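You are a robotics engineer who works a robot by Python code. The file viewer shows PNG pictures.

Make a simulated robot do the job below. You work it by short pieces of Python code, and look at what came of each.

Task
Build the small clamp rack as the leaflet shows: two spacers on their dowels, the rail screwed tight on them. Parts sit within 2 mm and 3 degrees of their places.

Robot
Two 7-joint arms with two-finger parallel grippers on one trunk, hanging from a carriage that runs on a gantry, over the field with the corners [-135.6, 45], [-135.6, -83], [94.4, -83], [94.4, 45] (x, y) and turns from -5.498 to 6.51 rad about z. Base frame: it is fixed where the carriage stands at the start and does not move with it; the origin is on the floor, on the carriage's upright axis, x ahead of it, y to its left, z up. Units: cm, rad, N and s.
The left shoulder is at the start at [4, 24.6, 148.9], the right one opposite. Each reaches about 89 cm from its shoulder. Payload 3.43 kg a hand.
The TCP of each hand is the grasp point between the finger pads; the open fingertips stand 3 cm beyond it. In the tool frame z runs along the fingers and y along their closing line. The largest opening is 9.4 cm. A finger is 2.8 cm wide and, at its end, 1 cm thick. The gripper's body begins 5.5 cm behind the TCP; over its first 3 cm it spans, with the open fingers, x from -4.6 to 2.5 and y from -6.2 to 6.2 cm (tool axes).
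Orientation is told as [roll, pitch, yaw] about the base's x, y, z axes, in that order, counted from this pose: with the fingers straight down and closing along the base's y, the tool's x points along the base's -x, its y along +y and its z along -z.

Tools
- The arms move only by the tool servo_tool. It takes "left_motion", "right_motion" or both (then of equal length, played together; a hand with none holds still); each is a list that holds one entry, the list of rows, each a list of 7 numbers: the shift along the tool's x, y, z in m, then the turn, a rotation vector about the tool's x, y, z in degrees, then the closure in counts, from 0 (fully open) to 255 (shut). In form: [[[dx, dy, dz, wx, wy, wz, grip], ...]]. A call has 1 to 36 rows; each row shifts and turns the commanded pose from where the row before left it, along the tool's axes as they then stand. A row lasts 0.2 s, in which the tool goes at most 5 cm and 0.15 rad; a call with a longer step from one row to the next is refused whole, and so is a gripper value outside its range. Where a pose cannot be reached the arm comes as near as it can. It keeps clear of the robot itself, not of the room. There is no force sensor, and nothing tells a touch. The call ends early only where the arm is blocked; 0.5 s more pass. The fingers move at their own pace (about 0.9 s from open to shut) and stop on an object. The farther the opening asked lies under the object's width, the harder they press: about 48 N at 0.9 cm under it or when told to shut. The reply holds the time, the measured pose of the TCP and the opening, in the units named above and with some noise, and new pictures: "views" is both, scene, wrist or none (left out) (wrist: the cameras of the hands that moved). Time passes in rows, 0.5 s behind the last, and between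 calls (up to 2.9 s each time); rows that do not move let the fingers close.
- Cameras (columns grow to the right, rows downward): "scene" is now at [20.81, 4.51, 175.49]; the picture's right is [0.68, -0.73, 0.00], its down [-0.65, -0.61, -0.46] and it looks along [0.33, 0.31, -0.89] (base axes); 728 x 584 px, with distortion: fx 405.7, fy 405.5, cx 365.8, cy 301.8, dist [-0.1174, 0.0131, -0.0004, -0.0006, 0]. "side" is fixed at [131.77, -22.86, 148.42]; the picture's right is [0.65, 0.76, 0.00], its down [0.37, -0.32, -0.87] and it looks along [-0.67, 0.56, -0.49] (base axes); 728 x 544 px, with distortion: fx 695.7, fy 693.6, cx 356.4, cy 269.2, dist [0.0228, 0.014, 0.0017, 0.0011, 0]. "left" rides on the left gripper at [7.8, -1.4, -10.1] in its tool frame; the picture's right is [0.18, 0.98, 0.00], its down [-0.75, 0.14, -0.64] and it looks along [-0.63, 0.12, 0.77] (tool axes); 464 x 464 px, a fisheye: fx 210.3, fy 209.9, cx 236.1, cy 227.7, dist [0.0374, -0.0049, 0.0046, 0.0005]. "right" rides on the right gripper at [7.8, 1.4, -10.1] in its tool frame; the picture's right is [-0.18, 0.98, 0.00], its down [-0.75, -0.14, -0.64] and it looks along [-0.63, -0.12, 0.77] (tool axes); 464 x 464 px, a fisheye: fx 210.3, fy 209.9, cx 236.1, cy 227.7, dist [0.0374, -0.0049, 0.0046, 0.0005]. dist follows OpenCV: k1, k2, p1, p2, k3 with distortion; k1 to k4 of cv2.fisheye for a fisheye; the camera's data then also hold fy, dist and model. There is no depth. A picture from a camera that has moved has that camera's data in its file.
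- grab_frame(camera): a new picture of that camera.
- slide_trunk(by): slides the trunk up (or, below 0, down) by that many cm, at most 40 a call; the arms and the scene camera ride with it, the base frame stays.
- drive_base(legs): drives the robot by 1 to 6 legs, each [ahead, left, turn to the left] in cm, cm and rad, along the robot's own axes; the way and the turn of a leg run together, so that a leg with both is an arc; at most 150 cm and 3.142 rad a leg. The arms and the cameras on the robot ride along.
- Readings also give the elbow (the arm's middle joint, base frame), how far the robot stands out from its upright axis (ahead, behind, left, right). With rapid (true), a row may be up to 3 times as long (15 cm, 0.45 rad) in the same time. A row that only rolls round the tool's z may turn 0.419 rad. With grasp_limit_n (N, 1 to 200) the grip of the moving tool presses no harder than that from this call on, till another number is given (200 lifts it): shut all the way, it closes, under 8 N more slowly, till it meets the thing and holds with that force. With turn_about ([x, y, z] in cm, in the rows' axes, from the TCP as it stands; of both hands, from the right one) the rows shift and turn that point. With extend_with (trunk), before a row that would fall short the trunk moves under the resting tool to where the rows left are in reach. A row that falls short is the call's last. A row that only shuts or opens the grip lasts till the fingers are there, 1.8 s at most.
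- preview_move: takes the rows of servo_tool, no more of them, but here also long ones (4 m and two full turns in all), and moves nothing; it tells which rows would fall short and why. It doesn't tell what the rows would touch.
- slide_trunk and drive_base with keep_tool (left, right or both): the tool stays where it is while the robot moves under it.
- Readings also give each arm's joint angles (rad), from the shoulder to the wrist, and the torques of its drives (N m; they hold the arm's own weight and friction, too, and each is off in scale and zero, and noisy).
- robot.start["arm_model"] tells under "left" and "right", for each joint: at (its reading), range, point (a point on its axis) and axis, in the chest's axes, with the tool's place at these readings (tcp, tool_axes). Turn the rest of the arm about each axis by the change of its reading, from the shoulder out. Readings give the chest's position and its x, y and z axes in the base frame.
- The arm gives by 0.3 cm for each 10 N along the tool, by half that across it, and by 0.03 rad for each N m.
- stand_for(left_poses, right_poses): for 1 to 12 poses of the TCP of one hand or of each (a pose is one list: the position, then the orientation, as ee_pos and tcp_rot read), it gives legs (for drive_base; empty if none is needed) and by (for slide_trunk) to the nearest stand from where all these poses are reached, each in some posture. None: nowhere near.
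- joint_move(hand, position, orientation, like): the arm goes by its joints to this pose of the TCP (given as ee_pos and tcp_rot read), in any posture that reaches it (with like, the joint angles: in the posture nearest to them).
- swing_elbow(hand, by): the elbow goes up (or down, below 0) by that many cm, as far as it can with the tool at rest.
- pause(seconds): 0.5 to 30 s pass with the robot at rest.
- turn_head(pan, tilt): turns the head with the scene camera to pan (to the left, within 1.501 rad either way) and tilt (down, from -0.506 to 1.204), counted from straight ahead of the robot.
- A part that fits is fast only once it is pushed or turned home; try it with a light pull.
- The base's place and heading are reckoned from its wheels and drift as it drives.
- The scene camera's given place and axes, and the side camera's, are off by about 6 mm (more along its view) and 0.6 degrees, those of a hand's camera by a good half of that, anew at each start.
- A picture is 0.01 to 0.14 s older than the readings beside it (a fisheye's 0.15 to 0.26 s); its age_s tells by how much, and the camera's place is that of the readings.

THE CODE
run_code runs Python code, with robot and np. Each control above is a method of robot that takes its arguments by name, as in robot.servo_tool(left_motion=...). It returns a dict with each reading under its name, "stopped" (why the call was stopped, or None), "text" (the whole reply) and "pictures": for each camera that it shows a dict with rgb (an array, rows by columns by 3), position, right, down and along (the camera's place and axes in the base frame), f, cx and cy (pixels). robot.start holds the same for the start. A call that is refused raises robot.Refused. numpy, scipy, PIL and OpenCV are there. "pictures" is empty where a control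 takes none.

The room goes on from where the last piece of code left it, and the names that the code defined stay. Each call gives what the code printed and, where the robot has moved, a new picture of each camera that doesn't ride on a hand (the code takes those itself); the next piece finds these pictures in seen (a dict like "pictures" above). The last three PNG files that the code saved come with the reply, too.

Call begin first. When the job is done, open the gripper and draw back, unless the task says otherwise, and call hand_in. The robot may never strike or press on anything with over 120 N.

Request:
begin()

```text
The code runs in /workdir/runs/start0.
clock: 0.0
left_ee_pos: [36.78, 38.84, 119.71]
left_tcp_rot: [-0.002, 0.0, -0.001]
left_grip_width: 9.41
left_joint angles: [-0.674, 2.061, 0.344, 2.166, -1.044, 0.106, 2.442]
left_joint torques: [12.79, 9.37, 6.07, -1.7, -0.02, 0.02, 0.09]
left_elbow: [16.64, 53.91, 160.23]
right_ee_pos: [53.74, -1.56, 110.98]
right_tcp_rot: [0.002, 0.0, -0.001]
right_grip_width: 9.4
right_joint angles: [0.499, -0.188, -0.447, 1.375, 0.178, -1.908, 0.312]
right_joint torques: [13.46, -7.16, 0.69, 9.33, -0.19, 0.34, 0.3]
right_elbow: [22.23, -16.8, 121.03]
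trunk travel left (down, up): [-72.2, 5.9]
robot x, y, heading: [-0.18, 0.15, 0.001]
stands out: [58.6, 9.4, 62.4, 31.3]
chest position: [0.01, 0.05, 148.84]
chest axes: [[1.0, 0.0, 0.0], [0.0, 1.0, 0.0], [0.0, 0.0, 1.0]]
head pan, tilt: [0.752, 1.098]
at 0 s; pictures: scene, side
```

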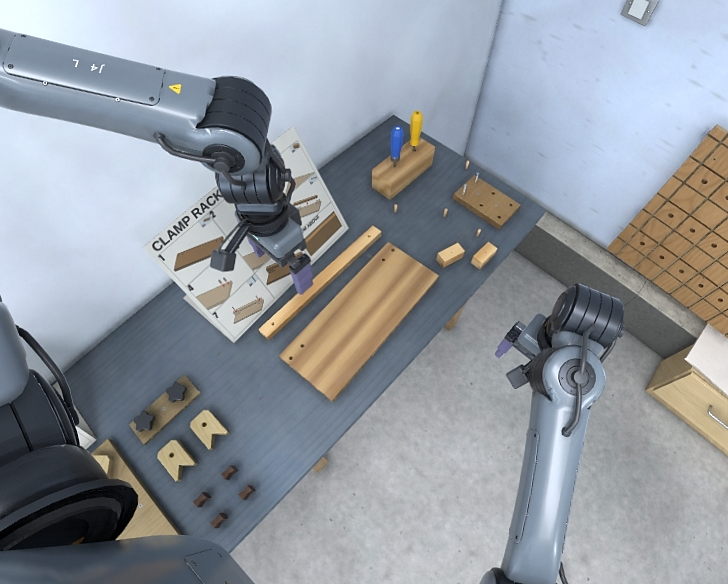

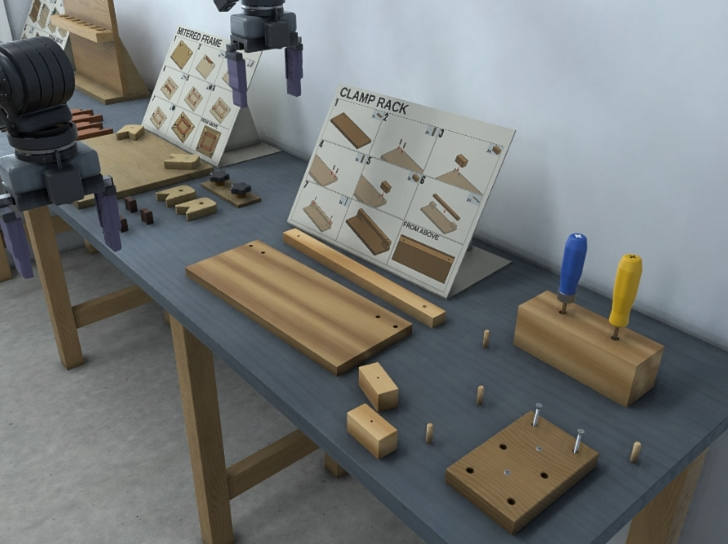

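```python
import json, os
from PIL import Image
print(os.getcwd())
for k,v in robot.start.items():
    if k=='pictures':
        for c,p in v.items():
            print(c,{kk:(vv if kk!='rgb' else vv.shape) for kk,vv in p.items()})
    else: print(k, v)
r=robot.grab_frame(camera='left')
print(r['text'])
Image.fromarray(r['pictures']['left']['rgb']).resize((928,928),Image.LANCZOS).save('l.png')
s=robot.start['pictures']['side']['rgb']
Image.fromarray(s[70:310,280:530]).resize((1000,960),Image.LANCZOS).save('s.png')
```

```text
/workdir/runs/start0
stopped None
text clock: 0.0
left_ee_pos: [36.78, 38.84, 119.71]
left_tcp_rot: [-0.002, 0.0, -0.001]
left_grip_width: 9.41
left_joint angles: [-0.674, 2.061, 0.344, 2.166, -1.044, 0.106, 2.442]
left_joint torques: [12.79, 9.37, 6.07, -1.7, -0.02, 0.02, 0.09]
left_elbow: [16.64, 53.91, 160.23]
right_ee_pos: [53.74, -1.56, 110.98]
right_tcp_rot: [0.002, 0.0, -0.001]
right_grip_width: 9.4
right_joint angles: [0.499, -0.188, -0.447, 1.375, 0.178, -1.908, 0.312]
right_joint torques: [13.46, -7.16, 0.69, 9.33, -0.19, 0.34, 0.3]
right_elbow: [22.23, -16.8, 121.03]
trunk travel left (down, up): [-72.2, 5.9]
robot x, y, heading: [-0.18, 0.15, 0.001]
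stands out: [58.6, 9.4, 62.4, 31.3]
chest position: [0.01, 0.05, 148.84]
chest axes: [[1.0, 0.0, 0.0], [0.0, 1.0, 0.0], [0.0, 0.0, 1.0]]
head pan, tilt: [0.752, 1.098]
clock 0.0
left_ee_pos [36.78, 38.84, 119.71]
left_tcp_rot [-0.002, 0.0, -0.001]
left_grip_width 9.41
left_joint angles [-0.674, 2.061, 0.344, 2.166, -1.044, 0.106, 2.442]
left_joint torques [12.79, 9.37, 6.07, -1.7, -0.02, 0.02, 0.09]
left_elbow [16.64, 53.91, 160.23]
right_ee_pos [53.74, -1.56, 110.98]
right_tcp_rot [0.002, 0.0, -0.001]
right_grip_width 9.4
right_joint angles [0.499, -0.188, -0.447, 1.375, 0.178, -1.908, 0.312]
right_joint torques [13.46, -7.16, 0.69, 9.33, -0.19, 0.34, 0.3]
right_elbow [22.23, -16.8, 121.03]
trunk travel left (down, up) [-72.2, 5.9]
robot x, y, heading [-0.18, 0.15, 0.001]
stands out [58.6, 9.4, 62.4, 31.3]
chest position [0.01, 0.05, 148.84]
chest axes [[1.0, 0.0, 0.0], [0.0, 1.0, 0.0], [0.0, 0.0, 1.0]]
head pan, tilt [0.752, 1.098]
scene {'position': array([ 20.81,   4.51, 175.49]), 'right': array([ 0.6834, -0.7301,  0.    ]), 'down': array([-0.6498, -0.6082, -0.4558]), 'along': array([ 0.3328,  0.3115, -0.8901]), 'f': 405.7, 'cx': 365.8, 'cy': 301.8, 'fy': 405.5, 'dist': array([-0.1174,  0.0131, -0.0004, -0.0006,  0.    ]), 'model': 'radial', 'age_s': 0.049, 'rgb': (584, 728, 3)}
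right {'position': array([ 4.6080e+01, -1.0000e-01,  1.2117e+02]), 'right': array([ 1.851e-01,  9.827e-01, -1.000e-04]), 'down': array([ 0.7538, -0.1418,  0.6416]), 'along': array([ 0.6305, -0.1188, -0.7671]), 'f': 210.3, 'cx': 236.1, 'cy': 227.7, 'fy': 209.9, 'dist': array([ 0.0374, -0.0049,  0.0046,  0.0005]), 'model': 'fisheye', 'age_s': 0.236, 'rgb': (464, 464, 3)}
left {'position': array([ 28.87,  37.31, 129.79]), 'right': array([-1.853e-01,  9.827e-01,  2.000e-04]), 'down': array([0.7539, 0.142 , 0.6416]), 'along': array([ 0.6304,  0.119 , -0.767 ]), 'f': 210.3, 'cx': 236.1, 'cy': 227.7, 'fy': 209.9, 'dist': array([ 0.0374, -0.0049,  0.0046,  0.0005]), 'model': 'fisheye', 'age_s': 0.242, 'rgb': (464, 464, 3)}
side {'position': array([131.77, -22.86, 148.42]), 'right': array([0.6458, 0.7635, 0.    ]), 'down': array([ 0.3749, -0.3171, -0.8711]), 'along': array([-0.6651,  0.5625, -0.491 ]), 'f': 695.7, 'cx': 356.4, 'cy': 269.2, 'fy': 693.6, 'dist': array([0.0228, 0.014 , 0.0017, 0.0011, 0.    ]), 'model': 'radial', 'age_s': 0.047, 'rgb': (544, 728, 3)}
arm_model {'left': {'at': [-0.67282, 2.06176, 0.34348, 2.16665, -1.04336, 0.10629, 2.44119], 'range': [[-1.15192, 2.96706], [-0.40143, 2.56563], [-2.56563, 2.56563], [0.03491, 2.51327], [-1.46608, 1.46608], [-2.00713, 2.00713], [-3.00197, 3.00197]], 'point': [[4.0, 17.32, 0.0], [4.0, 24.62, 0.0], [6.99, 33.58, 3.75], [16.84, 54.0, 11.38], [36.13, 38.28, -2.45], [36.77, 38.81, -10.22], [36.77, 38.81, -15.72]], 'axis': [[0.0, -1.0, 0.0], [0.782, 0.0, -0.6233], [-0.2939, -0.8819, -0.3687], [-0.2542, 0.4439, -0.8593], [-0.7603, -0.6408, -0.1062], [-0.6444, 0.7647, -0.0001], [-0.0001, 0.0001, 1.0]], 'slides': [False, False, False, False, False, False, False], 'tcp': [36.77, 38.81, -29.22], 'tool_axes': [[-1.0, 0.0001, -0.0001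], [0.0001, 1.0, -0.0001], [0.0001, -0.0001, -1.0]]}, 'right': {'at': [0.49916, -0.18902, -0.4475, 1.37462, 0.1775, -1.9073, 0.31241], 'range': [[-1.15192, 2.96706], [-0.40143, 2.56563], [-2.56563, 2.56563], [0.03491, 2.51327], [-1.46608, 1.46608], [-2.00713, 2.00713], [-3.00197, 3.00197]], 'point': [[4.0, -17.32, 0.0], [4.0, -24.62, 0.0], [8.78, -22.71, -8.76], [22.28, -16.92, -27.64], [46.75, -3.77, -21.39], [53.77, -1.5, -18.81], [53.77, -1.5, -24.31]], 'axis': [[0.0, -1.0, 0.0], [-0.878, 0.0, -0.4786], [0.4701, 0.1879, -0.8624], [0.461, -0.8855, 0.0583], [0.3145, 0.1015, -0.9438], [0.3072, -0.9516, 0.0], [0.0002, 0.0001, -1.0]], 'slides': [False, False, False, False, False, False, False], 'tcp': [53.77, -1.5, -37.81], 'tool_axes': [[-1.0, 0.0001, -0.0002], [0.0001, 1.0, 0.0001], [0.0002, 0.0001, -1.0]]}}
taken
at 0 s; pictures: l.png, s.png
```

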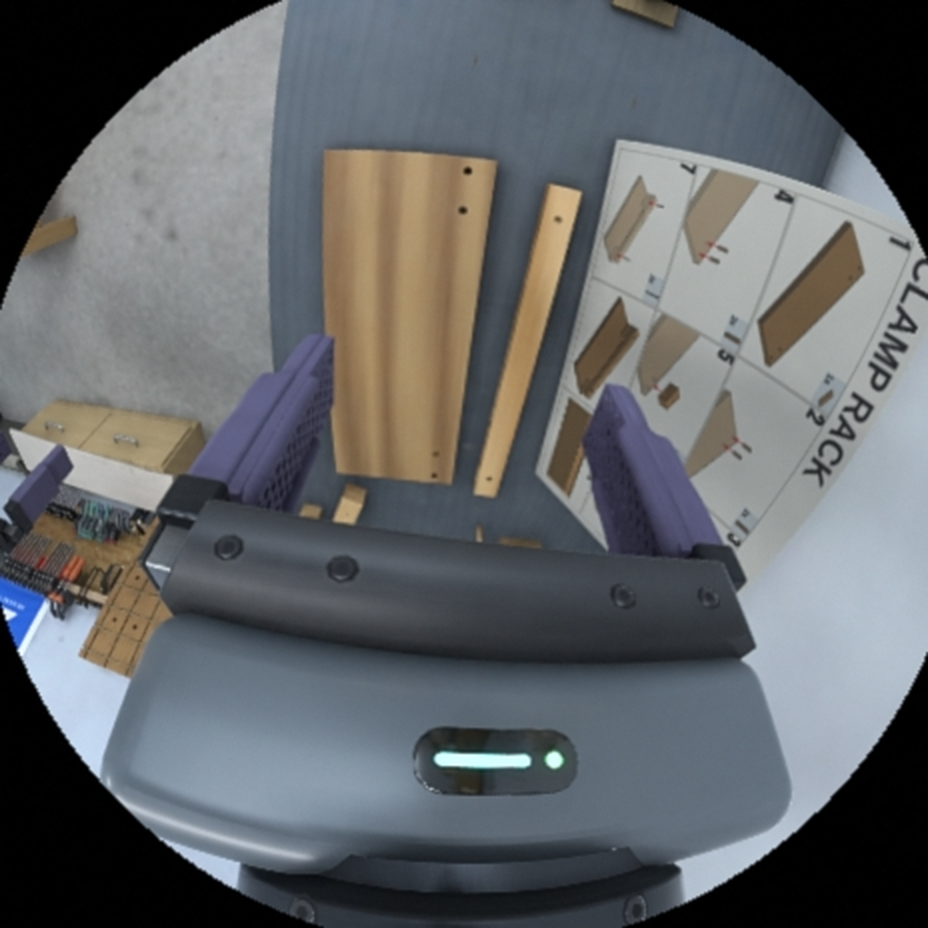

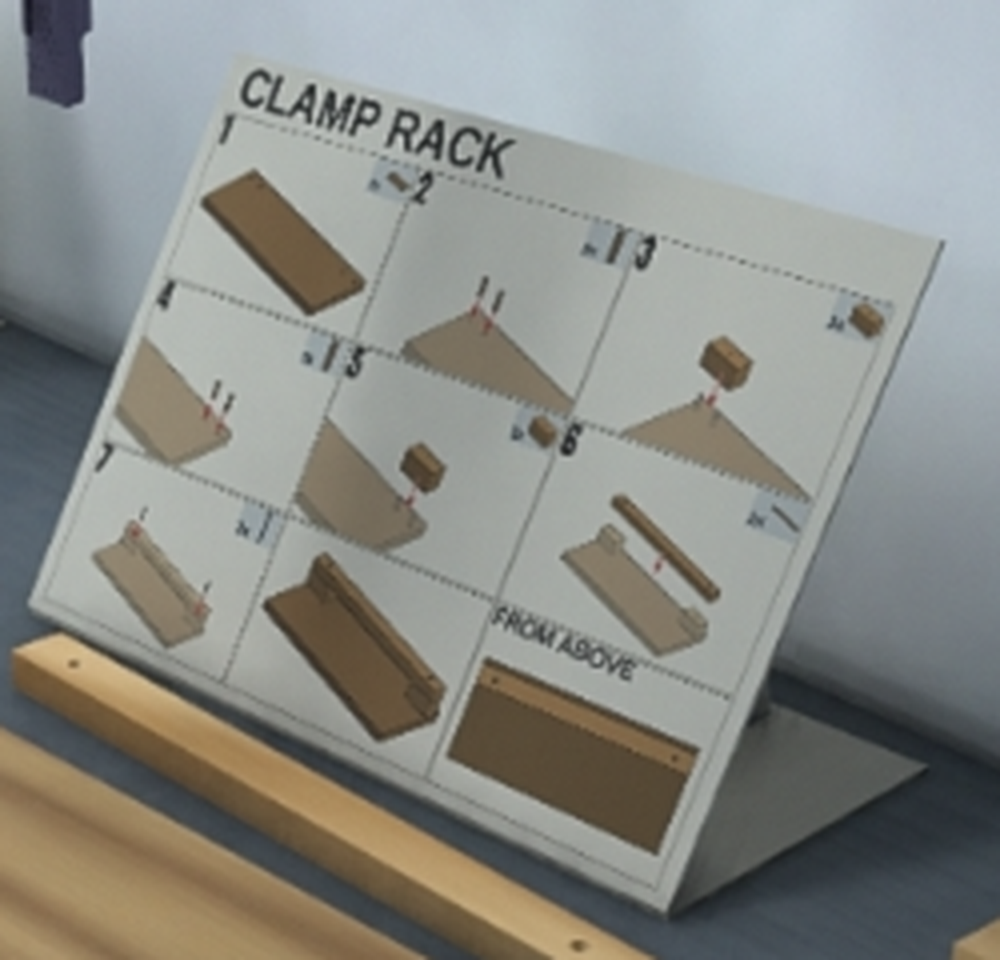

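```python
lib = r'''
import numpy as np, cv2
from PIL import Image, ImageDraw
from scipy.spatial.transform import Rotation as Rot
np.set_printoptions(precision=3, suppress=True, linewidth=160)
R0=np.diag([-1.,1.,-1.])
def rpy2R(r): return Rot.from_euler('xyz',r).as_matrix()@R0
def R2rpy(R): return Rot.from_matrix(R@R0.T).as_euler('xyz')
def Kof(p): return np.array([[p['f'],0,p['cx']],[0,p['fy'],p['cy']],[0,0,1.]])
def Rof(p):
    M=np.array([p['right'],p['down'],p['along']],float)
    u,s,vt=np.linalg.svd(M); return u@vt
def rays(p,uv):
    uv=np.asarray(uv,float).reshape(-1,1,2)
    if p['model']=='fisheye':
        xd=(uv[:,0,0]-p['cx'])/p['f']; yd=(uv[:,0,1]-p['cy'])/p['fy']
        td=np.hypot(xd,yd); k=p['dist']; t=td.copy()
        for i in range(20):
            f=t*(1+k[0]*t**2+k[1]*t**4+k[2]*t**6+k[3]*t**8)-td
            t=t-f/(1+3*k[0]*t**2+5*k[1]*t**4+7*k[2]*t**6+9*k[3]*t**8)
        s=np.sin(t)/np.maximum(td,1e-9)
        d=np.c_[xd*s,yd*s,np.cos(t)]
    else:
        n=cv2.undistortPointsIter(uv,Kof(p),np.asarray(p['dist'],float),None,None,(3,50,1e-9)).reshape(-1,2)
        d=np.c_[n,np.ones(len(n))]; d/=np.linalg.norm(d,axis=1)[:,None]
    return d@Rof(p)
def proj(p,X):
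    X=np.asarray(X,float).reshape(-1,3)
    c=(X-np.asarray(p['position']))@Rof(p).T
    k=p['dist']
    if p['model']=='fisheye':
        r=np.hypot(c[:,0],c[:,1]); t=np.arctan2(r,c[:,2])
        td=t*(1+k[0]*t**2+k[1]*t**4+k[2]*t**6+k[3]*t**8)
        s=td/np.maximum(r,1e-9)
        return np.c_[p['cx']+p['f']*c[:,0]*s,p['cy']+p['fy']*c[:,1]*s]
    x=c[:,0]/c[:,2]; y=c[:,1]/c[:,2]; r2=x*x+y*y
    g=1+k[0]*r2+k[1]*r2**2+k[4]*r2**3
    xd=x*g+2*k[2]*x*y+k[3]*(r2+2*x*x); yd=y*g+k[2]*(r2+2*y*y)+2*k[3]*x*y
    return np.c_[p['cx']+p['f']*xd,p['cy']+p['fy']*yd]
def onz(p,uv,z):
    d=rays(p,uv); o=np.asarray(p['position'])
    return o+d*((z-o[2])/d[:,2])[:,None]
def tri(obs):
    A=np.zeros((3,3)); b=np.zeros(3)
    for p,uv in obs:
        d=rays(p,uv)[0]; M=np.eye(3)-np.outer(d,d); A+=M; b+=M@np.asarray(p['position'])
    X=np.linalg.solve(A,b)
    return X,[float(np.round(np.linalg.norm(proj(p,X)[0]-np.asarray(uv)),2)) for p,uv in obs]
def crop(p,box,s,name=None,grid=10,marks=None,gain=1.0):
    rgb=p['rgb'] if isinstance(p,dict) else p
    x0,y0,x1,y1=[int(round(b)) for b in box]
    im=Image.fromarray(np.clip(rgb*gain,0,255).astype(np.uint8)).crop((x0,y0,x1,y1)).resize(((x1-x0)*s,(y1-y0)*s),Image.BICUBIC)
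    d=ImageDraw.Draw(im)
    if grid:
        for x in range((x0//grid+1)*grid,x1,grid):
            X=(x-x0+.5)*s; d.line([X,0,X,6],fill=(255,255,0)); d.text((X-8,7),str(x),fill=(255,255,0))
        for y in range((y0//grid+1)*grid,y1,grid):
            Y=(y-y0+.5)*s; d.line([0,Y,6,Y],fill=(255,255,0)); d.text((8,Y-5),str(y),fill=(255,255,0))
    if marks is not None:
        for m in np.asarray(marks).reshape(-1,2):
            X=(m[0]-x0+.5)*s; Y=(m[1]-y0+.5)*s
            d.line([X-4,Y,X+4,Y],fill=(255,0,0)); d.line([X,Y-4,X,Y+4],fill=(255,0,0))
    if name: im.save(name)
    return im
def ortho(p,z,x0,x1,y0,y1,ppc,name=None,grid=1,marks=None,gain=1.0):
    # top view: x to the right, y up
    xs=np.arange(int((x1-x0)*ppc))/ppc+x0; ys=y1-np.arange(int((y1-y0)*ppc))/ppc
    G=np.stack(np.meshgrid(xs,ys),-1).reshape(-1,2)
    uv=proj(p,np.c_[G,np.full(len(G),z)]).reshape(len(ys),len(xs),2).astype(np.float32)
    a=cv2.remap(p['rgb'],uv[...,0],uv[...,1],cv2.INTER_CUBIC)
    im=Image.fromarray(np.clip(a*gain,0,255).astype(np.uint8)); d=ImageDraw.Draw(im)
    if grid:
        for x in np.arange(np.ceil(x0/grid)*grid,x1,grid):
            X=(x-x0)*ppc; d.line([X,0,X,6],fill=(255,255,0)); d.text((X-8,7),'%g'%x,fill=(255,255,0))
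        for y in np.arange(np.ceil(y0/grid)*grid,y1,grid):
            Y=(y1-y)*ppc; d.line([0,Y,6,Y],fill=(255,255,0)); d.text((8,Y-5),'%g'%y,fill=(255,255,0))
    if marks is not None:
        for m in marks:
            X=(m[0]-x0)*ppc; Y=(y1-m[1])*ppc
            d.line([X-5,Y,X+5,Y],fill=(255,0,0)); d.line([X,Y-5,X,Y+5],fill=(255,0,0))
    if name: im.save(name)
    return im
def hcat(ims,name=None):
    W=sum(i.width for i in ims); H=max(i.height for i in ims)
    o=Image.new('RGB',(W,H)); x=0
    for i in ims: o.paste(i,(x,0)); x+=i.width
    if name: o.save(name)
    return o
def vcat(ims,name=None):
    W=max(i.width for i in ims); H=sum(i.height for i in ims)
    o=Image.new('RGB',(W,H)); y=0
    for i in ims: o.paste(i,(0,y)); y+=i.height
    if name: o.save(name)
    return o
'''
open('lib.py','w').write(lib); exec(lib)
S0=robot.start['pictures']
sc,sd=S0['scene'],S0['side']
pts={'board FL':((333,400),(187,270)),'board FR':((438,276),(338,368)),'board BR':((389,243),(412,325)),'board BL':((279,356),(258,240)),
'blue top':((398,128),(577,236)),'yel top':((417,113),(631,257)),
'd1':((396,205),(487,331)),'d2':((446,209),(480,387)),'d3':((479,229),(430,425)),'d4':((468,160),(637,443)),
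'sp1':((451,251),(378,378)),'sp2':((485,252),(371,421)),'scr1':((466,184),(539,406)),'scr2':((478,174),(581,432)),'railL':((271,322),(296,237)),'railR':((372,234),(425,306))}
for k,(a,b) in pts.items(): print(k,*tri([(sc,a),(sd,b)]))
crop(sd,(330,300,690,540),3,'a.png',grid=20)
crop(sc,(350,100,540,290),5,'b.png',grid=20)
```

```text
board FL [31.048 23.605 88.154] [1.47, 1.84]
board FR [70.59  26.139 88.648] [2.26, 4.04]
board BR [69.562 41.59  88.735] [2.38, 4.0]
board BL [29.632 39.476 88.421] [1.89, 2.26]
blue top [ 86.851  55.052 106.734] [4.12, 7.56]
yel top [ 94.69   55.349 106.679] [4.18, 8.41]
d1 [79.268 47.7   90.196] [3.03, 5.49]
d2 [87.386 36.86  90.376] [3.28, 6.68]
d3 [88.284 26.53  90.307] [2.94, 6.3]
d4 [106.199  43.142  90.686] [3.89, 9.58]
sp1 [77.498 27.653 90.435] [3.02, 5.72]
sp2 [83.316 21.201 90.512] [2.61, 5.43]
scr1 [96.215 37.222 92.842] [3.59, 8.02]
scr2 [101.991  37.24   92.635] [3.02, 7.23]
railL [33.622 46.237 88.868] [4.91, 5.99]
railR [67.996 46.095 89.727] [3.05, 4.97]
at 0 s; pictures: a.png, b.png
```

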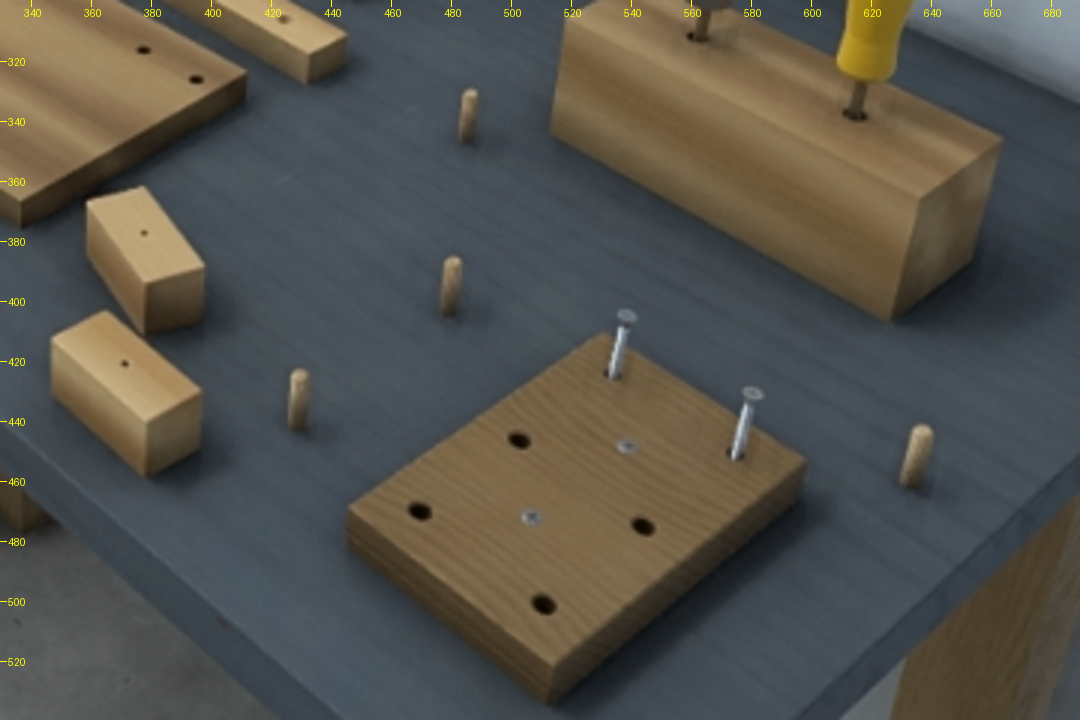

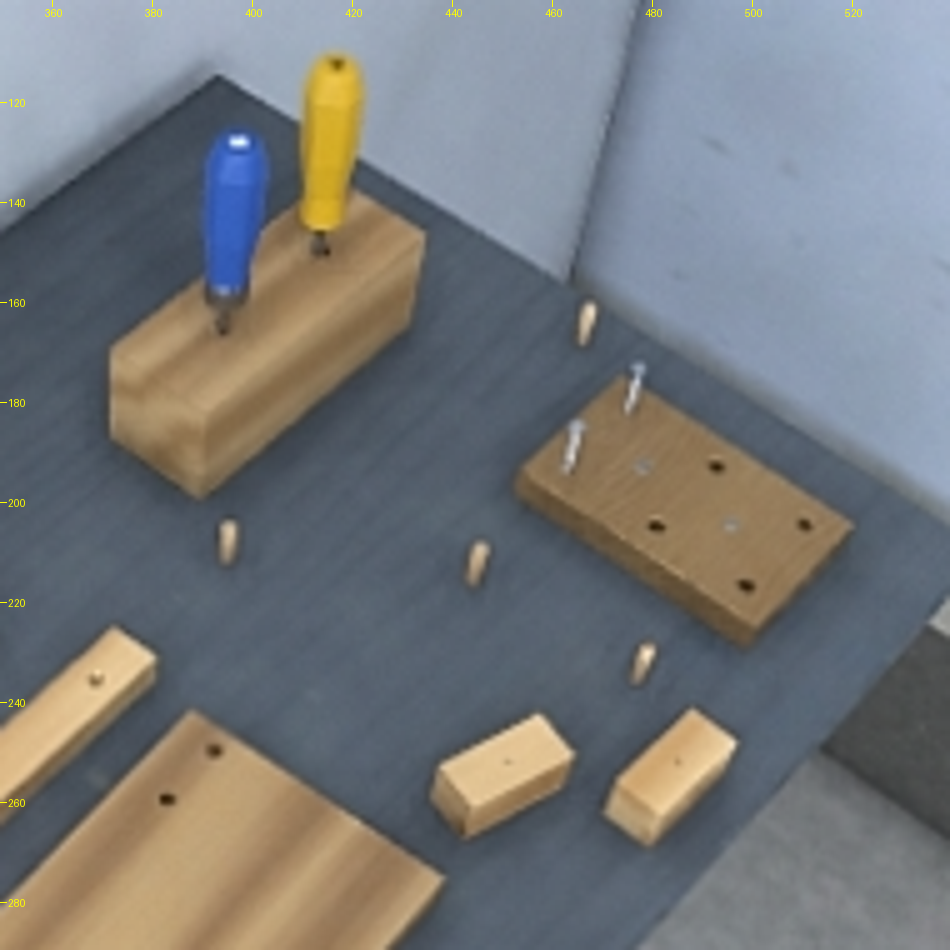

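```python
AM=robot.start['arm_model']
def fk(hand,q,full=False):
    m=AM[hand]; R=np.eye(3); t=np.zeros(3); P=[];A=[]
    for i in range(7):
        a=R@np.array(m['axis'][i]); a/=np.linalg.norm(a); p=R@np.array(m['point'][i])+t
        P.append(p);A.append(a)
        Ri=Rot.from_rotvec(a*(q[i]-m['at'][i])).as_matrix()
        R=Ri@R; t=Ri@(t-p)+p
    tcp=R@np.array(m['tcp'])+t; Rt=R@np.array(m['tool_axes']).T
    return (tcp,Rt,np.array(P),np.array(A)) if full else (tcp,Rt)
print(fk('left',robot.start['left_joint angles']))
print('table corners',onz(sc,[(393,114),(545,211),(232,550),(85,392)],87))
print('floor line',onz(sc,[(515,250),(660,360)],0))
print('leaflet', tri([(sc,(292,128)),(sd,(516,129))]), tri([(sc,(145,246)),(sd,(339,84))]), tri([(sc,(234,343)),(sd,(288,222))]), tri([(sc,(349,228)),(sd,(447,298))]))
ortho(sc,87,20,120,10,75,10,'a.png',grid=5)
ortho(sd,87,20,120,10,75,10,'b.png',grid=5)
```

```text
(array([ 36.758,  38.832, -29.251]), array([[-1.   , -0.002, -0.001],
       [-0.002,  1.   , -0.   ],
       [ 0.001, -0.   , -1.   ]]))
table corners [[111.342  76.831  87.   ]
 [110.334  17.954  87.   ]
 [ -3.815  17.265  87.   ]
 [ -8.247  67.155  87.   ]]
floor line [[163.064  29.223   0.   ]
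 [160.664 -59.833   0.   ]]
leaflet (array([ 64.687,  68.358, 113.138]), [2.77, 3.87]) (array([ 23.515,  64.868, 113.049]), [4.13, 3.95]) (array([24.494, 50.083, 87.149]), [2.17, 2.48]) (array([66.382, 52.983, 87.696]), [2.85, 4.56])
at 0 s; pictures: a.png, b.png
```

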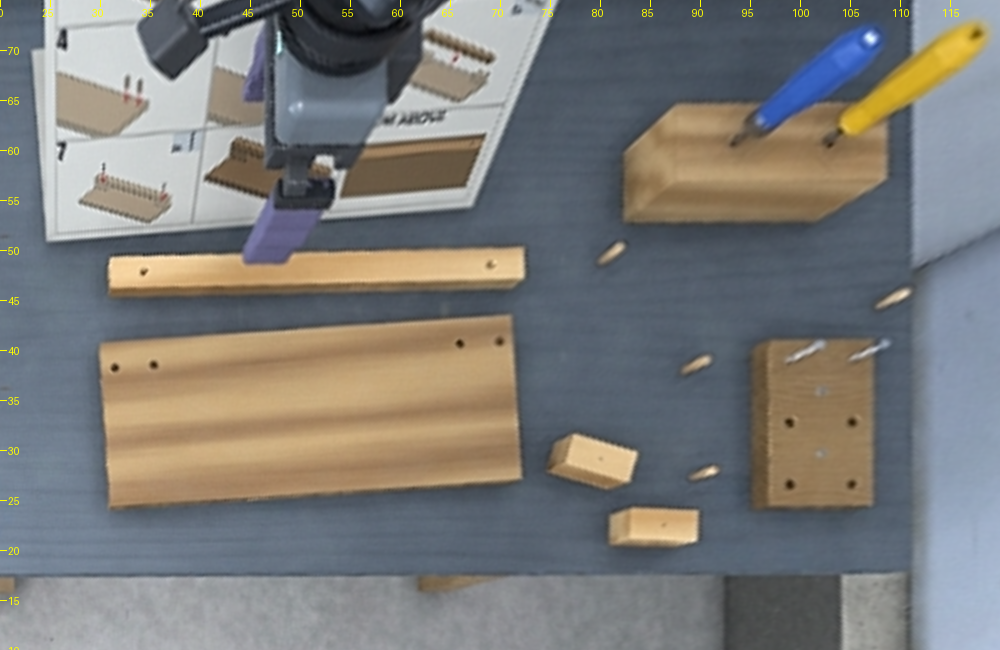

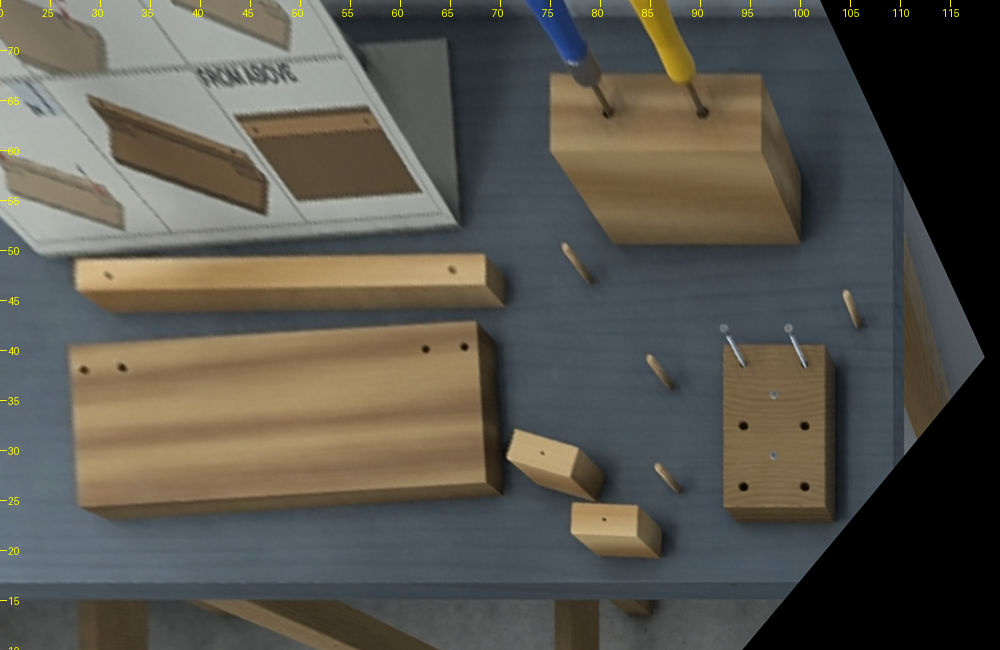

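```python
from scipy.optimize import least_squares
def Rz(a): return Rot.from_euler('z',a).as_matrix()
def ik(hand,pos,R,q0,w=0.02):
    rg=np.array(AM[hand]['range']); mid=rg.mean(1); half=(rg[:,1]-rg[:,0])/2
    def f(q):
        t,Rt=fk(hand,q)
        return np.r_[(t-pos),30*Rot.from_matrix(Rt@R.T).as_rotvec(),w*10*((q-mid)/half)**3]
    s=least_squares(f,np.clip(q0,rg[:,0]+1e-3,rg[:,1]-1e-3),bounds=(rg[:,0],rg[:,1]))
    return s.x,np.linalg.norm(s.fun[:6]),np.min(np.minimum(s.x-rg[:,0],rg[:,1]-s.x))
W=[(31,38,90),(35,38,112),(67,40,90),(79,47.5,90),(88,26.5,90),(106,43,90),(83,21,90),(102,37,93),(87,55,102),(87,55,116),(95,55,116),(50,46,90)]
for st in [(50,0,140),(50,0,132),(48,4,140)]:
    print(st)
    for yaw in (0,np.pi/2,np.pi):
      out=[]
      for p in W:
        pc=Rz(-np.pi/2)@(np.array(p)-np.array(st)); Rc=Rz(-np.pi/2)@rpy2R([0,0,yaw])
        q,e,m=ik('right',pc,Rc,np.array([0.3,0.8,-0.3,1.5,0,-1.0,0]))
        out.append('%.2f/%.2f'%(e,m))
      print(' ',round(yaw,2),out)
    print(q)
```

```text
(50, 0, 140)
  0 ['0.00/0.00', '4.63/0.00', '0.00/0.25', '0.00/0.28', '0.00/0.27', '0.00/0.35', '0.00/0.31', '0.00/0.20', '0.00/0.06', '6.91/0.00', '5.68/0.00', '0.00/0.26']
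  1.57 ['0.00/0.01', '4.63/0.00', '0.00/0.25', '0.00/0.28', '0.00/0.27', '0.00/0.35', '0.00/0.31', '0.00/0.20', '0.00/0.06', '6.91/0.00', '5.68/0.00', '0.00/0.27']
  3.14 ['0.00/0.01', '4.63/0.00', '0.00/0.26', '0.00/0.29', '0.00/0.47', '0.00/0.44', '0.00/0.31', '0.00/0.41', '0.00/0.07', '6.91/0.00', '5.68/0.00', '0.00/0.26']
[ 0.252 -0.137 -0.559  1.389  0.189 -1.676 -1.186]
(50, 0, 132)
  0 ['0.00/0.01', '9.43/0.00', '0.00/0.03', '0.00/0.06', '0.00/0.05', '0.00/0.13', '0.00/0.08', '0.29/0.00', '3.28/0.00', '11.43/0.00', '10.01/0.00', '0.00/0.10']
  1.57 ['0.00/0.01', '9.43/0.00', '0.00/0.03', '0.00/0.07', '0.00/0.05', '0.00/0.13', '0.00/0.08', '0.29/0.00', '3.28/0.00', '11.43/0.00', '10.02/0.00', '0.00/0.11']
  3.14 ['0.00/0.01', '9.43/0.00', '0.00/0.03', '0.00/0.07', '0.00/0.27', '0.00/0.31', '0.00/0.08', '0.00/0.24', '3.28/0.00', '11.43/0.00', '10.02/0.00', '0.00/0.11']
[ 0.327 -0.094 -0.659  1.559  0.402 -1.9   -1.299]
(48, 4, 140)
  0 ['0.00/0.08', '6.17/0.00', '0.00/0.25', '0.00/0.26', '0.00/0.29', '0.00/0.33', '0.00/0.27', '0.00/0.19', '0.00/0.02', '8.29/0.00', '7.10/0.00', '0.00/0.28']
  1.57 ['0.00/0.11', '6.17/0.00', '0.00/0.26', '0.00/0.26', '0.00/0.41', '0.00/0.33', '0.00/0.26', '0.00/0.19', '0.00/0.02', '8.29/0.00', '7.10/0.00', '0.00/0.29']
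  3.14 ['0.00/0.11', '6.17/0.00', '0.00/0.26', '0.00/0.27', '0.00/0.41', '0.00/0.46', '0.00/0.26', '0.00/0.46', '0.00/0.02', '8.29/0.00', '7.11/0.00', '0.00/0.29']
[ 0.153 -0.051 -0.63   1.556  0.34  -1.718 -1.277]
at 0 s; pictures: none, as the robot has not moved
```

```python
rng=np.random.default_rng(0)
def ikbest(hand,pc,Rc,n=8):
    rg=np.array(AM[hand]['range']); best=None
    for i in range(n):
        q0=np.array([0,1.3,-0.3 if hand=='right' else 0.3,1.5,0.7 if hand=='right' else -0.7,-0.5,0])+rng.normal(0,0.5,7)
        q,e,m=ik(hand,pc,Rc,q0)
        sc_=m-e
        if best is None or sc_>best[0]: best=(sc_,q,e,m)
    return best[1:]
for st in [(50,0,148),(48,5,148),(48,5,140)]:
    print(st)
    for p in W:
        pc=Rz(-np.pi/2)@(np.array(p)-np.array(st)); Rc=Rz(-np.pi/2)@rpy2R([0,0,np.pi/2])
        q,e,m=ikbest('right',pc,Rc,4)
        print('  ',p,'%.2f/%.2f'%(e,m),q, fk('right',q,True)[2][3])
```

```text
(50, 0, 148)
   (31, 38, 90) 0.37/0.00 [ 0.474 -0.401 -0.883  0.699 -0.445 -1.262  1.367] [ 19.566  -9.156 -26.   ]
   (35, 38, 112) 0.00/0.00 [ 0.403 -0.293 -0.957  1.51   0.407 -2.007  0.605] [ 18.078 -12.388 -28.454]
   (67, 40, 90) 0.00/0.45 [-0.013  0.044 -0.118  1.537 -0.687 -1.504  0.804] [  6.668 -25.741 -33.898]
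   (79, 47.5, 90) 0.00/0.53 [ 0.207  0.128  0.118  1.255 -0.823 -1.433  0.676] [ 13.946 -29.319 -32.193]
   (88, 26.5, 90) 0.00/0.61 [ 0.248  1.173 -1.072  1.806 -0.854 -0.548  1.865] [  9.299 -54.783 -14.817]
   (106, 43, 90) 0.00/0.67 [ 0.269  0.405  0.543  0.935 -0.794 -1.304  0.134] [ 14.687 -39.454 -28.69 ]
   (83, 21, 90) 0.00/0.56 [ 0.058  1.143 -0.992  1.954 -0.808 -0.716  1.899] [  6.662 -54.362 -16.301]
   (102, 37, 93) 0.00/0.53 [ 0.697  1.194 -1.33   1.374 -0.936 -0.172  1.654] [ 14.384 -55.007 -11.235]
   (87, 55, 102) 0.00/0.27 [ 0.411  0.119  0.105  1.304  0.408 -1.739 -0.548] [ 20.263 -28.972 -29.564]
   (87, 55, 116) 2.02/0.00 [ 0.49   0.114  0.21   1.549 -0.    -2.007 -0.238] [ 22.498 -29.104 -28.198]
   (95, 55, 116) 0.00/0.22 [ 1.754  0.877 -2.09   1.262 -1.243  0.224  1.963] [ 27.634 -48.93    2.795]
   (50, 46, 90) 0.00/0.34 [ 0.441 -0.063 -0.586  0.997 -0.855 -1.317  1.4  ] [ 20.754 -20.768 -29.358]
(48, 5, 148)
   (31, 38, 90) 0.00/0.11 [ 0.329 -0.288 -0.936  0.973 -0.526 -1.369  1.48 ] [ 16.024 -12.58  -29.46 ]
   (35, 38, 112) 1.21/0.00 [ 0.2   -0.251 -0.889  1.715  0.001 -2.007  0.913] [ 12.325 -13.838 -31.175]
   (67, 40, 90) 0.00/0.45 [-0.178  0.052 -0.073  1.7   -0.628 -1.505  0.708] [  1.062 -26.164 -33.859]
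   (79, 47.5, 90) 0.00/0.43 [ 0.819  0.803 -1.44   1.394 -1.034 -0.41   2.013] [ 23.097 -46.831 -17.301]
   (88, 26.5, 90) 0.00/0.63 [ 0.047  1.274 -0.996  1.883 -0.711 -0.543  1.797] [  6.285 -56.246 -12.328]
   (106, 43, 90) 0.00/0.64 [ 0.163  0.344  0.723  1.075 -0.792 -1.369  0.006] [ 11.39  -37.998 -30.394]
   (83, 21, 90) 0.00/0.50 [-0.055  1.258 -1.047  2.018 -0.593 -0.701  1.81 ] [  4.846 -56.018 -13.072]
   (102, 37, 93) 0.00/0.60 [ 0.481  1.305 -1.181  1.477 -0.871 -0.175  1.622] [ 10.46  -56.55   -9.806]
   (87, 55, 102) 0.00/0.34 [ 1.302  0.897 -1.779  1.366 -1.128 -0.08   2.04 ] [ 26.507 -49.191  -6.863]
   (87, 55, 116) 3.60/0.00 [ 0.344  0.105  0.285  1.732 -0.    -2.007 -0.303] [ 18.157 -29.037 -30.618]
   (95, 55, 116) 0.00/0.20 [ 1.785  1.052 -2.071  1.461 -1.27   0.139  1.974] [ 23.045 -52.689   2.611]
   (50, 46, 90) 0.00/0.38 [ 0.211 -0.024 -0.504  1.287 -0.75  -1.452  1.245] [ 13.778 -22.299 -32.503]
(48, 5, 140)
   (31, 38, 90) 0.00/0.12 [ 0.204 -0.283 -0.939  1.304  0.028 -1.651  0.94 ] [ 12.267 -12.733 -30.786]
   (35, 38, 112) 6.36/0.00 [ 0.224 -0.28  -0.882  1.801  0.    -2.007  0.914] [ 13.021 -12.918 -30.644]
   (67, 40, 90) 0.00/0.30 [ 1.115  0.725 -1.784  1.879 -1.163 -0.476  2.663] [ 28.301 -44.793 -12.645]
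   (79, 47.5, 90) 0.00/0.36 [ 1.118  0.907 -1.688  1.642 -1.107 -0.306  2.251] [ 24.817 -49.381 -10.533]
   (88, 26.5, 90) 0.00/0.39 [ 0.158  1.461 -1.024  2.123 -0.832 -0.511  1.989] [  6.608 -58.001  -6.027]
   (106, 43, 90) 0.00/0.46 [ 0.879  1.276 -1.44   1.31  -1.004 -0.049  1.577] [ 14.117 -56.135  -7.863]
   (83, 21, 90) 0.00/0.26 [-0.658 -0.124  0.199  2.254  0.999 -1.6   -1.232] [-14.165 -21.033 -28.541]
   (102, 37, 93) 0.00/0.47 [ 0.619  1.468 -1.208  1.686 -0.995 -0.147  1.728] [  8.609 -58.017  -4.564]
   (87, 55, 102) 0.00/0.01 [ 0.306  0.153  0.201  1.66   0.198 -1.999 -0.419] [ 16.994 -30.383 -30.909]
   (87, 55, 116) 0.00/0.16 [ 2.071  0.938 -2.224  1.668 -1.305  0.263  2.241] [ 24.252 -50.468   8.895]
   (95, 55, 116) 0.00/0.26 [-0.798  2.303  0.374  1.592 -0.992  0.474  2.162] [ 22.852 -49.063  14.301]
   (50, 46, 90) 0.00/0.28 [ 0.141 -0.032 -0.667  1.582  0.411 -1.726  0.259] [ 11.18  -21.586 -33.116]
at 0 s; pictures: none, as the robot has not moved
```

```python
for name,q00 in (('up',np.array([-0.674,2.061,0.344,2.166,-1.044,0.106,2.442])),('out',np.array([0.6,1.3,-1.2,1.7,-1.0,-0.2,1.8]))):
  for dz in (-58,-45,-32):
    print(name,dz)
    for a in (55,45,38,30,22):
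        row=[]
        for l in (15,5,-5,-15,-25,-35,-45,-55):
            q,e,m=ik('right',np.array([a,l,dz]),rpy2R([0,0,0]),q00)
            el=fk('right',q,True)[2][3]
            row.append('%5.2f(%3d)'%(m if e<0.1 else -1,el[2]))
        print('  ',a,' '.join(row))
```

```text
up -58
   55 -1.00(  9) -1.00(  9) -1.00(  9) -1.00(  9) -1.00(  8) -1.00(  8) -1.00(  8) -1.00(  7)
   45 -1.00(  9) -1.00(  9) -1.00(  9) -1.00(  9) -1.00(  8) -1.00(  8) -1.00(  7) -1.00(  5)
   38 -1.00(  9) -1.00(  9) -1.00(  9) -1.00(  9) -1.00(  8) -1.00(  8)  0.53(-14)  0.56(-13)
   30 -1.00(  9) -1.00(  9) -1.00(  9) -1.00(  8) -1.00(  8) -1.00(  5)  0.62(-13)  0.66(-11)
   22 -1.00(  9) -1.00(  9) -1.00(  9) -1.00(  8)  0.49(-21)  0.59(-15)  0.71(-10)  0.87( -7)
up -45
   55 -1.00( 10) -1.00(  9) -1.00(  9) -1.00(  9) -1.00(  9) -1.00(  9) -1.00(  8) -1.00(  8)
   45 -1.00( 10) -1.00(  9) -1.00(  9) -1.00(  9) -1.00(  9) -1.00(  8) -1.00(  8) -1.00(  6)
   38 -1.00( 10) -1.00(  9) -1.00(  9) -1.00(  9) -1.00(  9) -1.00(  8)  0.00(  5)  0.04(  4)
   30 -1.00(  9) -1.00(  9) -1.00(  9) -1.00(  9) -1.00(  8)  0.00(  7)  0.16(  4)  0.40(  1)
   22 -1.00(  9) -1.00(  9) -1.00(  9) -1.00(  9) -1.00(  8)  0.00(  5)  0.35(  0)  0.57(  4)
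up -32
   55 -1.00( 10) -1.00( 10) -1.00( 10) -1.00( 10) -1.00(  9)  0.00(  9)  0.03(  9)  0.00(  7)
   45 -1.00( 10) -1.00( 10) -1.00( 10) -1.00( 10)  0.05( 10)  0.18( 11)  0.28( 11)  0.31( 10)
   38 -1.00( 10) -1.00( 10) -1.00( 10) -1.00( 10)  0.12( 11)  0.31( 11)  0.50( 11)  0.55( 10)
   30 -1.00( 10) -1.00( 10) -1.00( 10) -1.00(  9)  0.00( 12)  0.12( 11)  0.28( 10)  0.52( 11)
   22 -1.00( 10) -1.00( 10) -1.00(  9) -1.00(  8) -1.00(  7) -1.00( -2)  0.09( 12)  0.35( 12)
out -58
   55 -1.00(-20) -1.00(-18)  0.32(-24)  0.49(-26)  0.59(-27)  0.41(-17)  0.37(-15) -1.00(-18)
   45 -1.00(-23)  0.26(-28)  0.39(-31)  0.33(-20)  0.39(-18)  0.44(-16)  0.48(-15)  0.50(-14)
   38  0.11(-27)  0.31(-31)  0.25(-23)  0.33(-21)  0.40(-18)  0.48(-16)  0.53(-14)  0.56(-13)
   30  0.20(-31)  0.40(-33)  0.22(-24)  0.32(-22)  0.43(-19)  0.54(-16)  0.62(-13)  0.66(-11)
   22  0.28(-33)  0.49(-33)  0.17(-27)  0.29(-25)  0.49(-21)  0.59(-15)  0.71(-10)  0.87( -7)
out -45
   55 -1.00( -7)  0.13( -9)  0.24( -8)  0.28( -7)  0.31( -6)  0.32( -6)  0.33( -6)  0.35( -7)
   45  0.03(-12)  0.17( -9)  0.19( -8)  0.29( -7)  0.31( -6)  0.32( -6)  0.34( -5)  0.35( -5)
   38  0.05(-11)  0.00(-12)  0.00( -8)  0.16( -7)  0.30( -7)  0.32( -6)  0.35( -5)  0.37( -5)
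   30 -1.00(-17) -1.00(-18) -1.00(-17)  0.00(-11)  0.28( -8)  0.33( -6)  0.41( -4)  0.49( -2)
   22 -1.00(-22) -1.00(-23) -1.00(-21) -1.00(-18)  0.16( -9)  0.21( -6)  0.35(  0)  0.57(  4)
out -32
   55 -1.00(  0)  0.20(  1)  0.24(  3)  0.26(  4)  0.26(  4)  0.24(  3)  0.22(  2)  0.20(  1)
   45  0.00(  1)  0.00(  0)  0.00(  2)  0.11(  5)  0.25(  4)  0.21(  3)  0.16(  2)  0.14(  1)
   38 -1.00( -2) -1.00( -3) -1.00( -3) -1.00( -2)  0.20(  4)  0.16(  2)  0.08(  0)  0.06(  0)
   30 -1.00( -5) -1.00( -7) -1.00( -7) -1.00( -4)  0.03(  3)  0.08(  0)  0.28( 10)  0.52( 11)
   22 -1.00( -9) -1.00(-14) -1.00(-13) -1.00( -8) -1.00( -3) -1.00( -2)  0.09( 12)  0.35( 12)
at 0 s; pictures: none, as the robot has not moved
```

```python
ST={}
def upd(r):
    global ST
    for k,v in r.items():
        if k not in('pictures','text'): ST[k]=v
    return r
def show(r=None):
    r=r or ST
    for k in ['stopped','clock','left_ee_pos','left_tcp_rot','left_grip_width','left_joint angles','right_ee_pos','right_tcp_rot','right_grip_width','right_joint angles','right_joint torques','robot x, y, heading','chest position']:
        if k in r: print(k,r[k])
q,e,m=ik('right',np.array([42,-30,-33]),rpy2R([0,0,0]),np.array([0.6,1.3,-1.2,1.7,-1.0,-0.2,1.8])); print(q,e,m)
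r=upd(robot.joint_move(hand='right',position=[42,-30,116],orientation=[0,0,0],like=[float(x) for x in q])); print(r['text'])
```

```text
[ 1.784  0.971 -2.059  2.005 -1.239 -0.019  2.573] 0.001819074328222575 0.22739023797420344
clock: 4.0
left_ee_pos: [36.79, 38.84, 119.74]
left_tcp_rot: [-0.002, 0.0, -0.001]
left_grip_width: 9.41
left_joint angles: [-0.66, 2.059, 0.344, 2.169, -1.052, 0.113, 2.442]
left_joint torques: [12.2, 9.92, 6.06, -2.09, 0.07, -0.08, 0.06]
left_elbow: [16.79, 53.92, 160.08]
right_ee_pos: [41.92, -30.1, 115.93]
right_tcp_rot: [-0.003, -0.004, -0.002]
right_grip_width: 9.4
right_joint angles: [1.824, 0.967, -2.096, 2.018, -1.227, -0.009, 2.587]
right_joint torques: [11.52, -2.71, 8.26, 0.45, -0.13, 0.3, 0.27]
right_elbow: [25.42, -51.09, 152.6]
trunk travel left (down, up): [-72.2, 5.9]
robot x, y, heading: [-0.18, 0.15, 0.001]
stands out: [47.4, 9.4, 62.5, 58.9]
chest position: [-0.04, 0.04, 148.63]
chest axes: [[1.0, 0.0, 0.0], [0.0, 1.0, 0.0001], [0.0, -0.0001, 1.0]]
head pan, tilt: [0.752, 1.098]
at 4 s; pictures: scene, side
```

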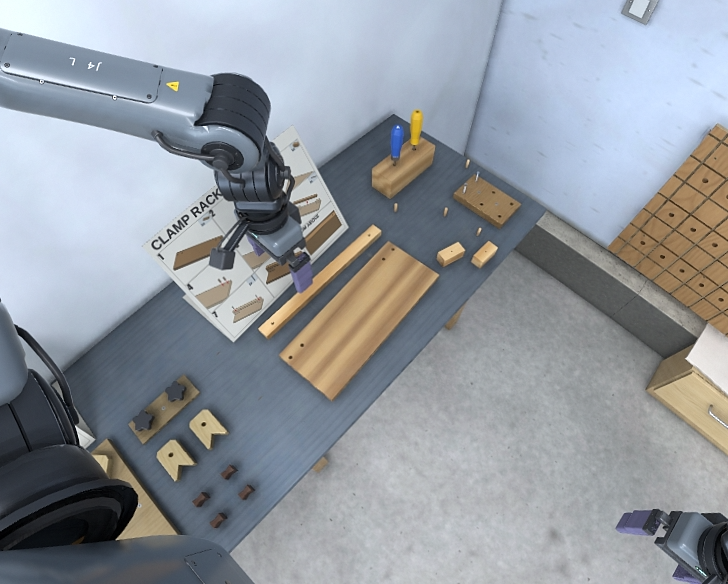

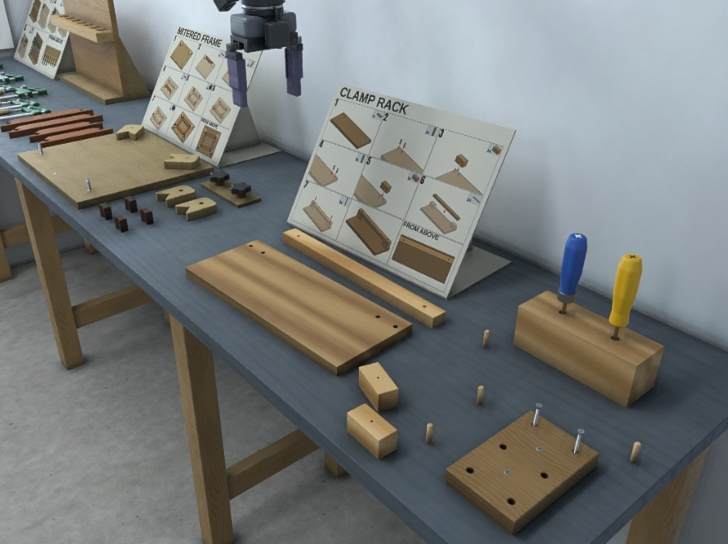

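```python
r=upd(robot.drive_base(legs=[[52,-3,0],[0,0,1.5708]])); show(r)
r=upd(robot.turn_head(pan=0.0,tilt=1.0)); print(r['pictures']['scene']['position'])
```

```text
stopped None
clock 10.6
left_ee_pos [12.6, 33.68, 119.68]
left_tcp_rot [-0.001, -0.002, 1.57]
left_grip_width 9.41
left_joint angles [-0.661, 2.059, 0.344, 2.169, -1.051, 0.112, 2.442]
right_ee_pos [81.49, 38.81, 116.03]
right_tcp_rot [-0.002, -0.002, 1.569]
right_grip_width 9.4
right_joint angles [1.824, 0.965, -2.094, 2.016, -1.227, -0.007, 2.583]
right_joint torques [12.0, -2.0, 7.9, 0.84, -0.23, 0.32, 0.35]
robot x, y, heading [51.26, -3.49, 1.568]
chest position [51.38, -3.2, 148.64]
[ 51.46  20.17 175.8 ]
at 12 s; pictures: scene, side
```

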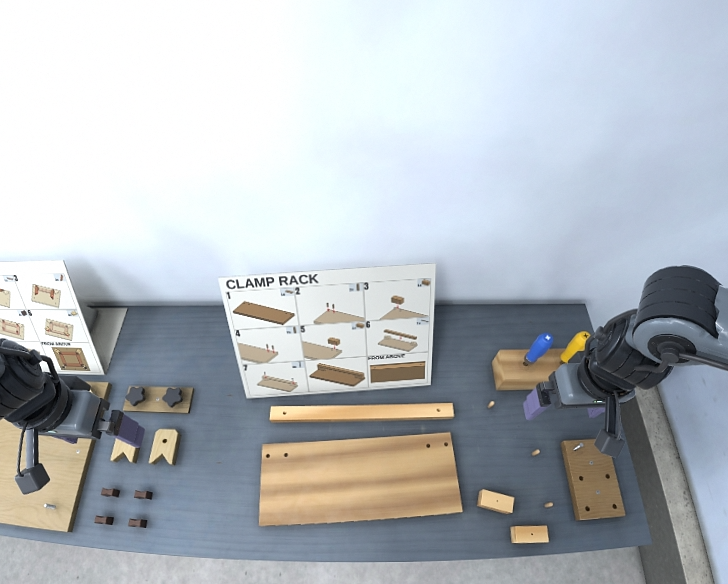

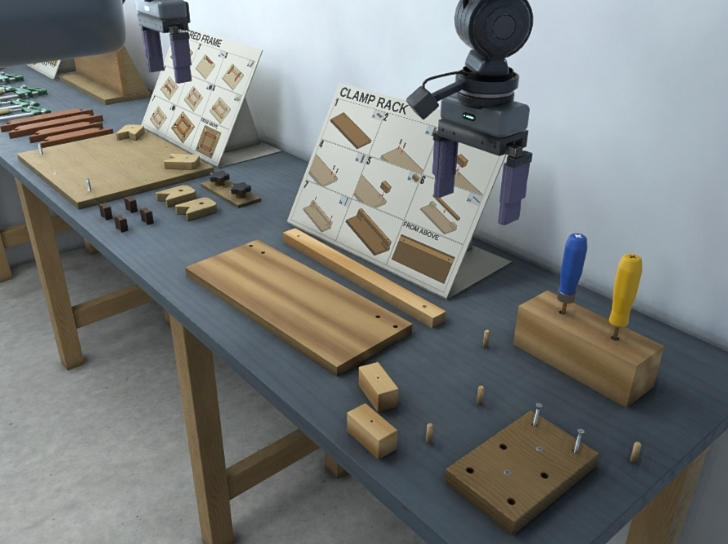

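```python
for i in range(4):
    r=robot.grab_frame(camera='right'); p=r['pictures']['right']
    print([k for k in r.keys()], p['position'],np.round(p['right'],4).tolist(),np.round(p['along'],4).tolist(),p['age_s'])
for i in range(4):
    r=upd(robot.pause(seconds=0.5)); print(r['right_ee_pos'],r['right_tcp_rot'],r['right_joint angles'],r['right_joint torques'],r['chest position'],r['robot x, y, heading'])
Image.fromarray(p['rgb']).resize((928,928),Image.LANCZOS).save('a.png')
crop(seen['scene'],(210,255,450,410),5,'b.png',grid=0)
```

```text
['stopped', 'text', 'taken', 'pictures'] [ 79.97  30.86 126.06] [-0.9827, 0.1853, -0.0015] [0.1209, 0.6344, -0.7635] 0.24
['stopped', 'text', 'taken', 'pictures'] [ 79.97  30.86 126.06] [-0.9827, 0.1853, -0.0015] [0.1209, 0.6344, -0.7635] 0.24
['stopped', 'text', 'taken', 'pictures'] [ 79.97  30.86 126.06] [-0.9827, 0.1853, -0.0015] [0.1209, 0.6344, -0.7635] 0.24
['stopped', 'text', 'taken', 'pictures'] [ 79.97  30.86 126.06] [-0.9827, 0.1853, -0.0015] [0.1209, 0.6344, -0.7635] 0.24
[81.53, 38.81, 116.04] [-0.002, -0.003, 1.569] [1.824, 0.965, -2.094, 2.016, -1.227, -0.007, 2.583] [12.1, -2.37, 8.11, 0.59, -0.25, 0.37, 0.31] [51.4, -3.19, 148.64] [51.26, -3.49, 1.568]
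[81.53, 38.81, 116.04] [-0.002, -0.003, 1.569] [1.824, 0.965, -2.094, 2.016, -1.227, -0.007, 2.583] [11.8, -2.28, 8.29, 0.45, -0.2, 0.33, 0.32] [51.4, -3.19, 148.64] [51.26, -3.49, 1.568]
[81.53, 38.81, 116.04] [-0.002, -0.003, 1.569] [1.824, 0.965, -2.094, 2.016, -1.227, -0.007, 2.583] [12.06, -2.32, 8.13, 0.6, -0.21, 0.36, 0.34] [51.4, -3.19, 148.64] [51.26, -3.49, 1.568]
[81.53, 38.81, 116.04] [-0.002, -0.003, 1.569] [1.824, 0.965, -2.094, 2.016, -1.227, -0.007, 2.583] [11.91, -2.36, 8.2, 0.52, -0.22, 0.38, 0.32] [51.4, -3.19, 148.64] [51.26, -3.49, 1.568]
at 14 s; pictures: scene, side, a.png, b.png
```

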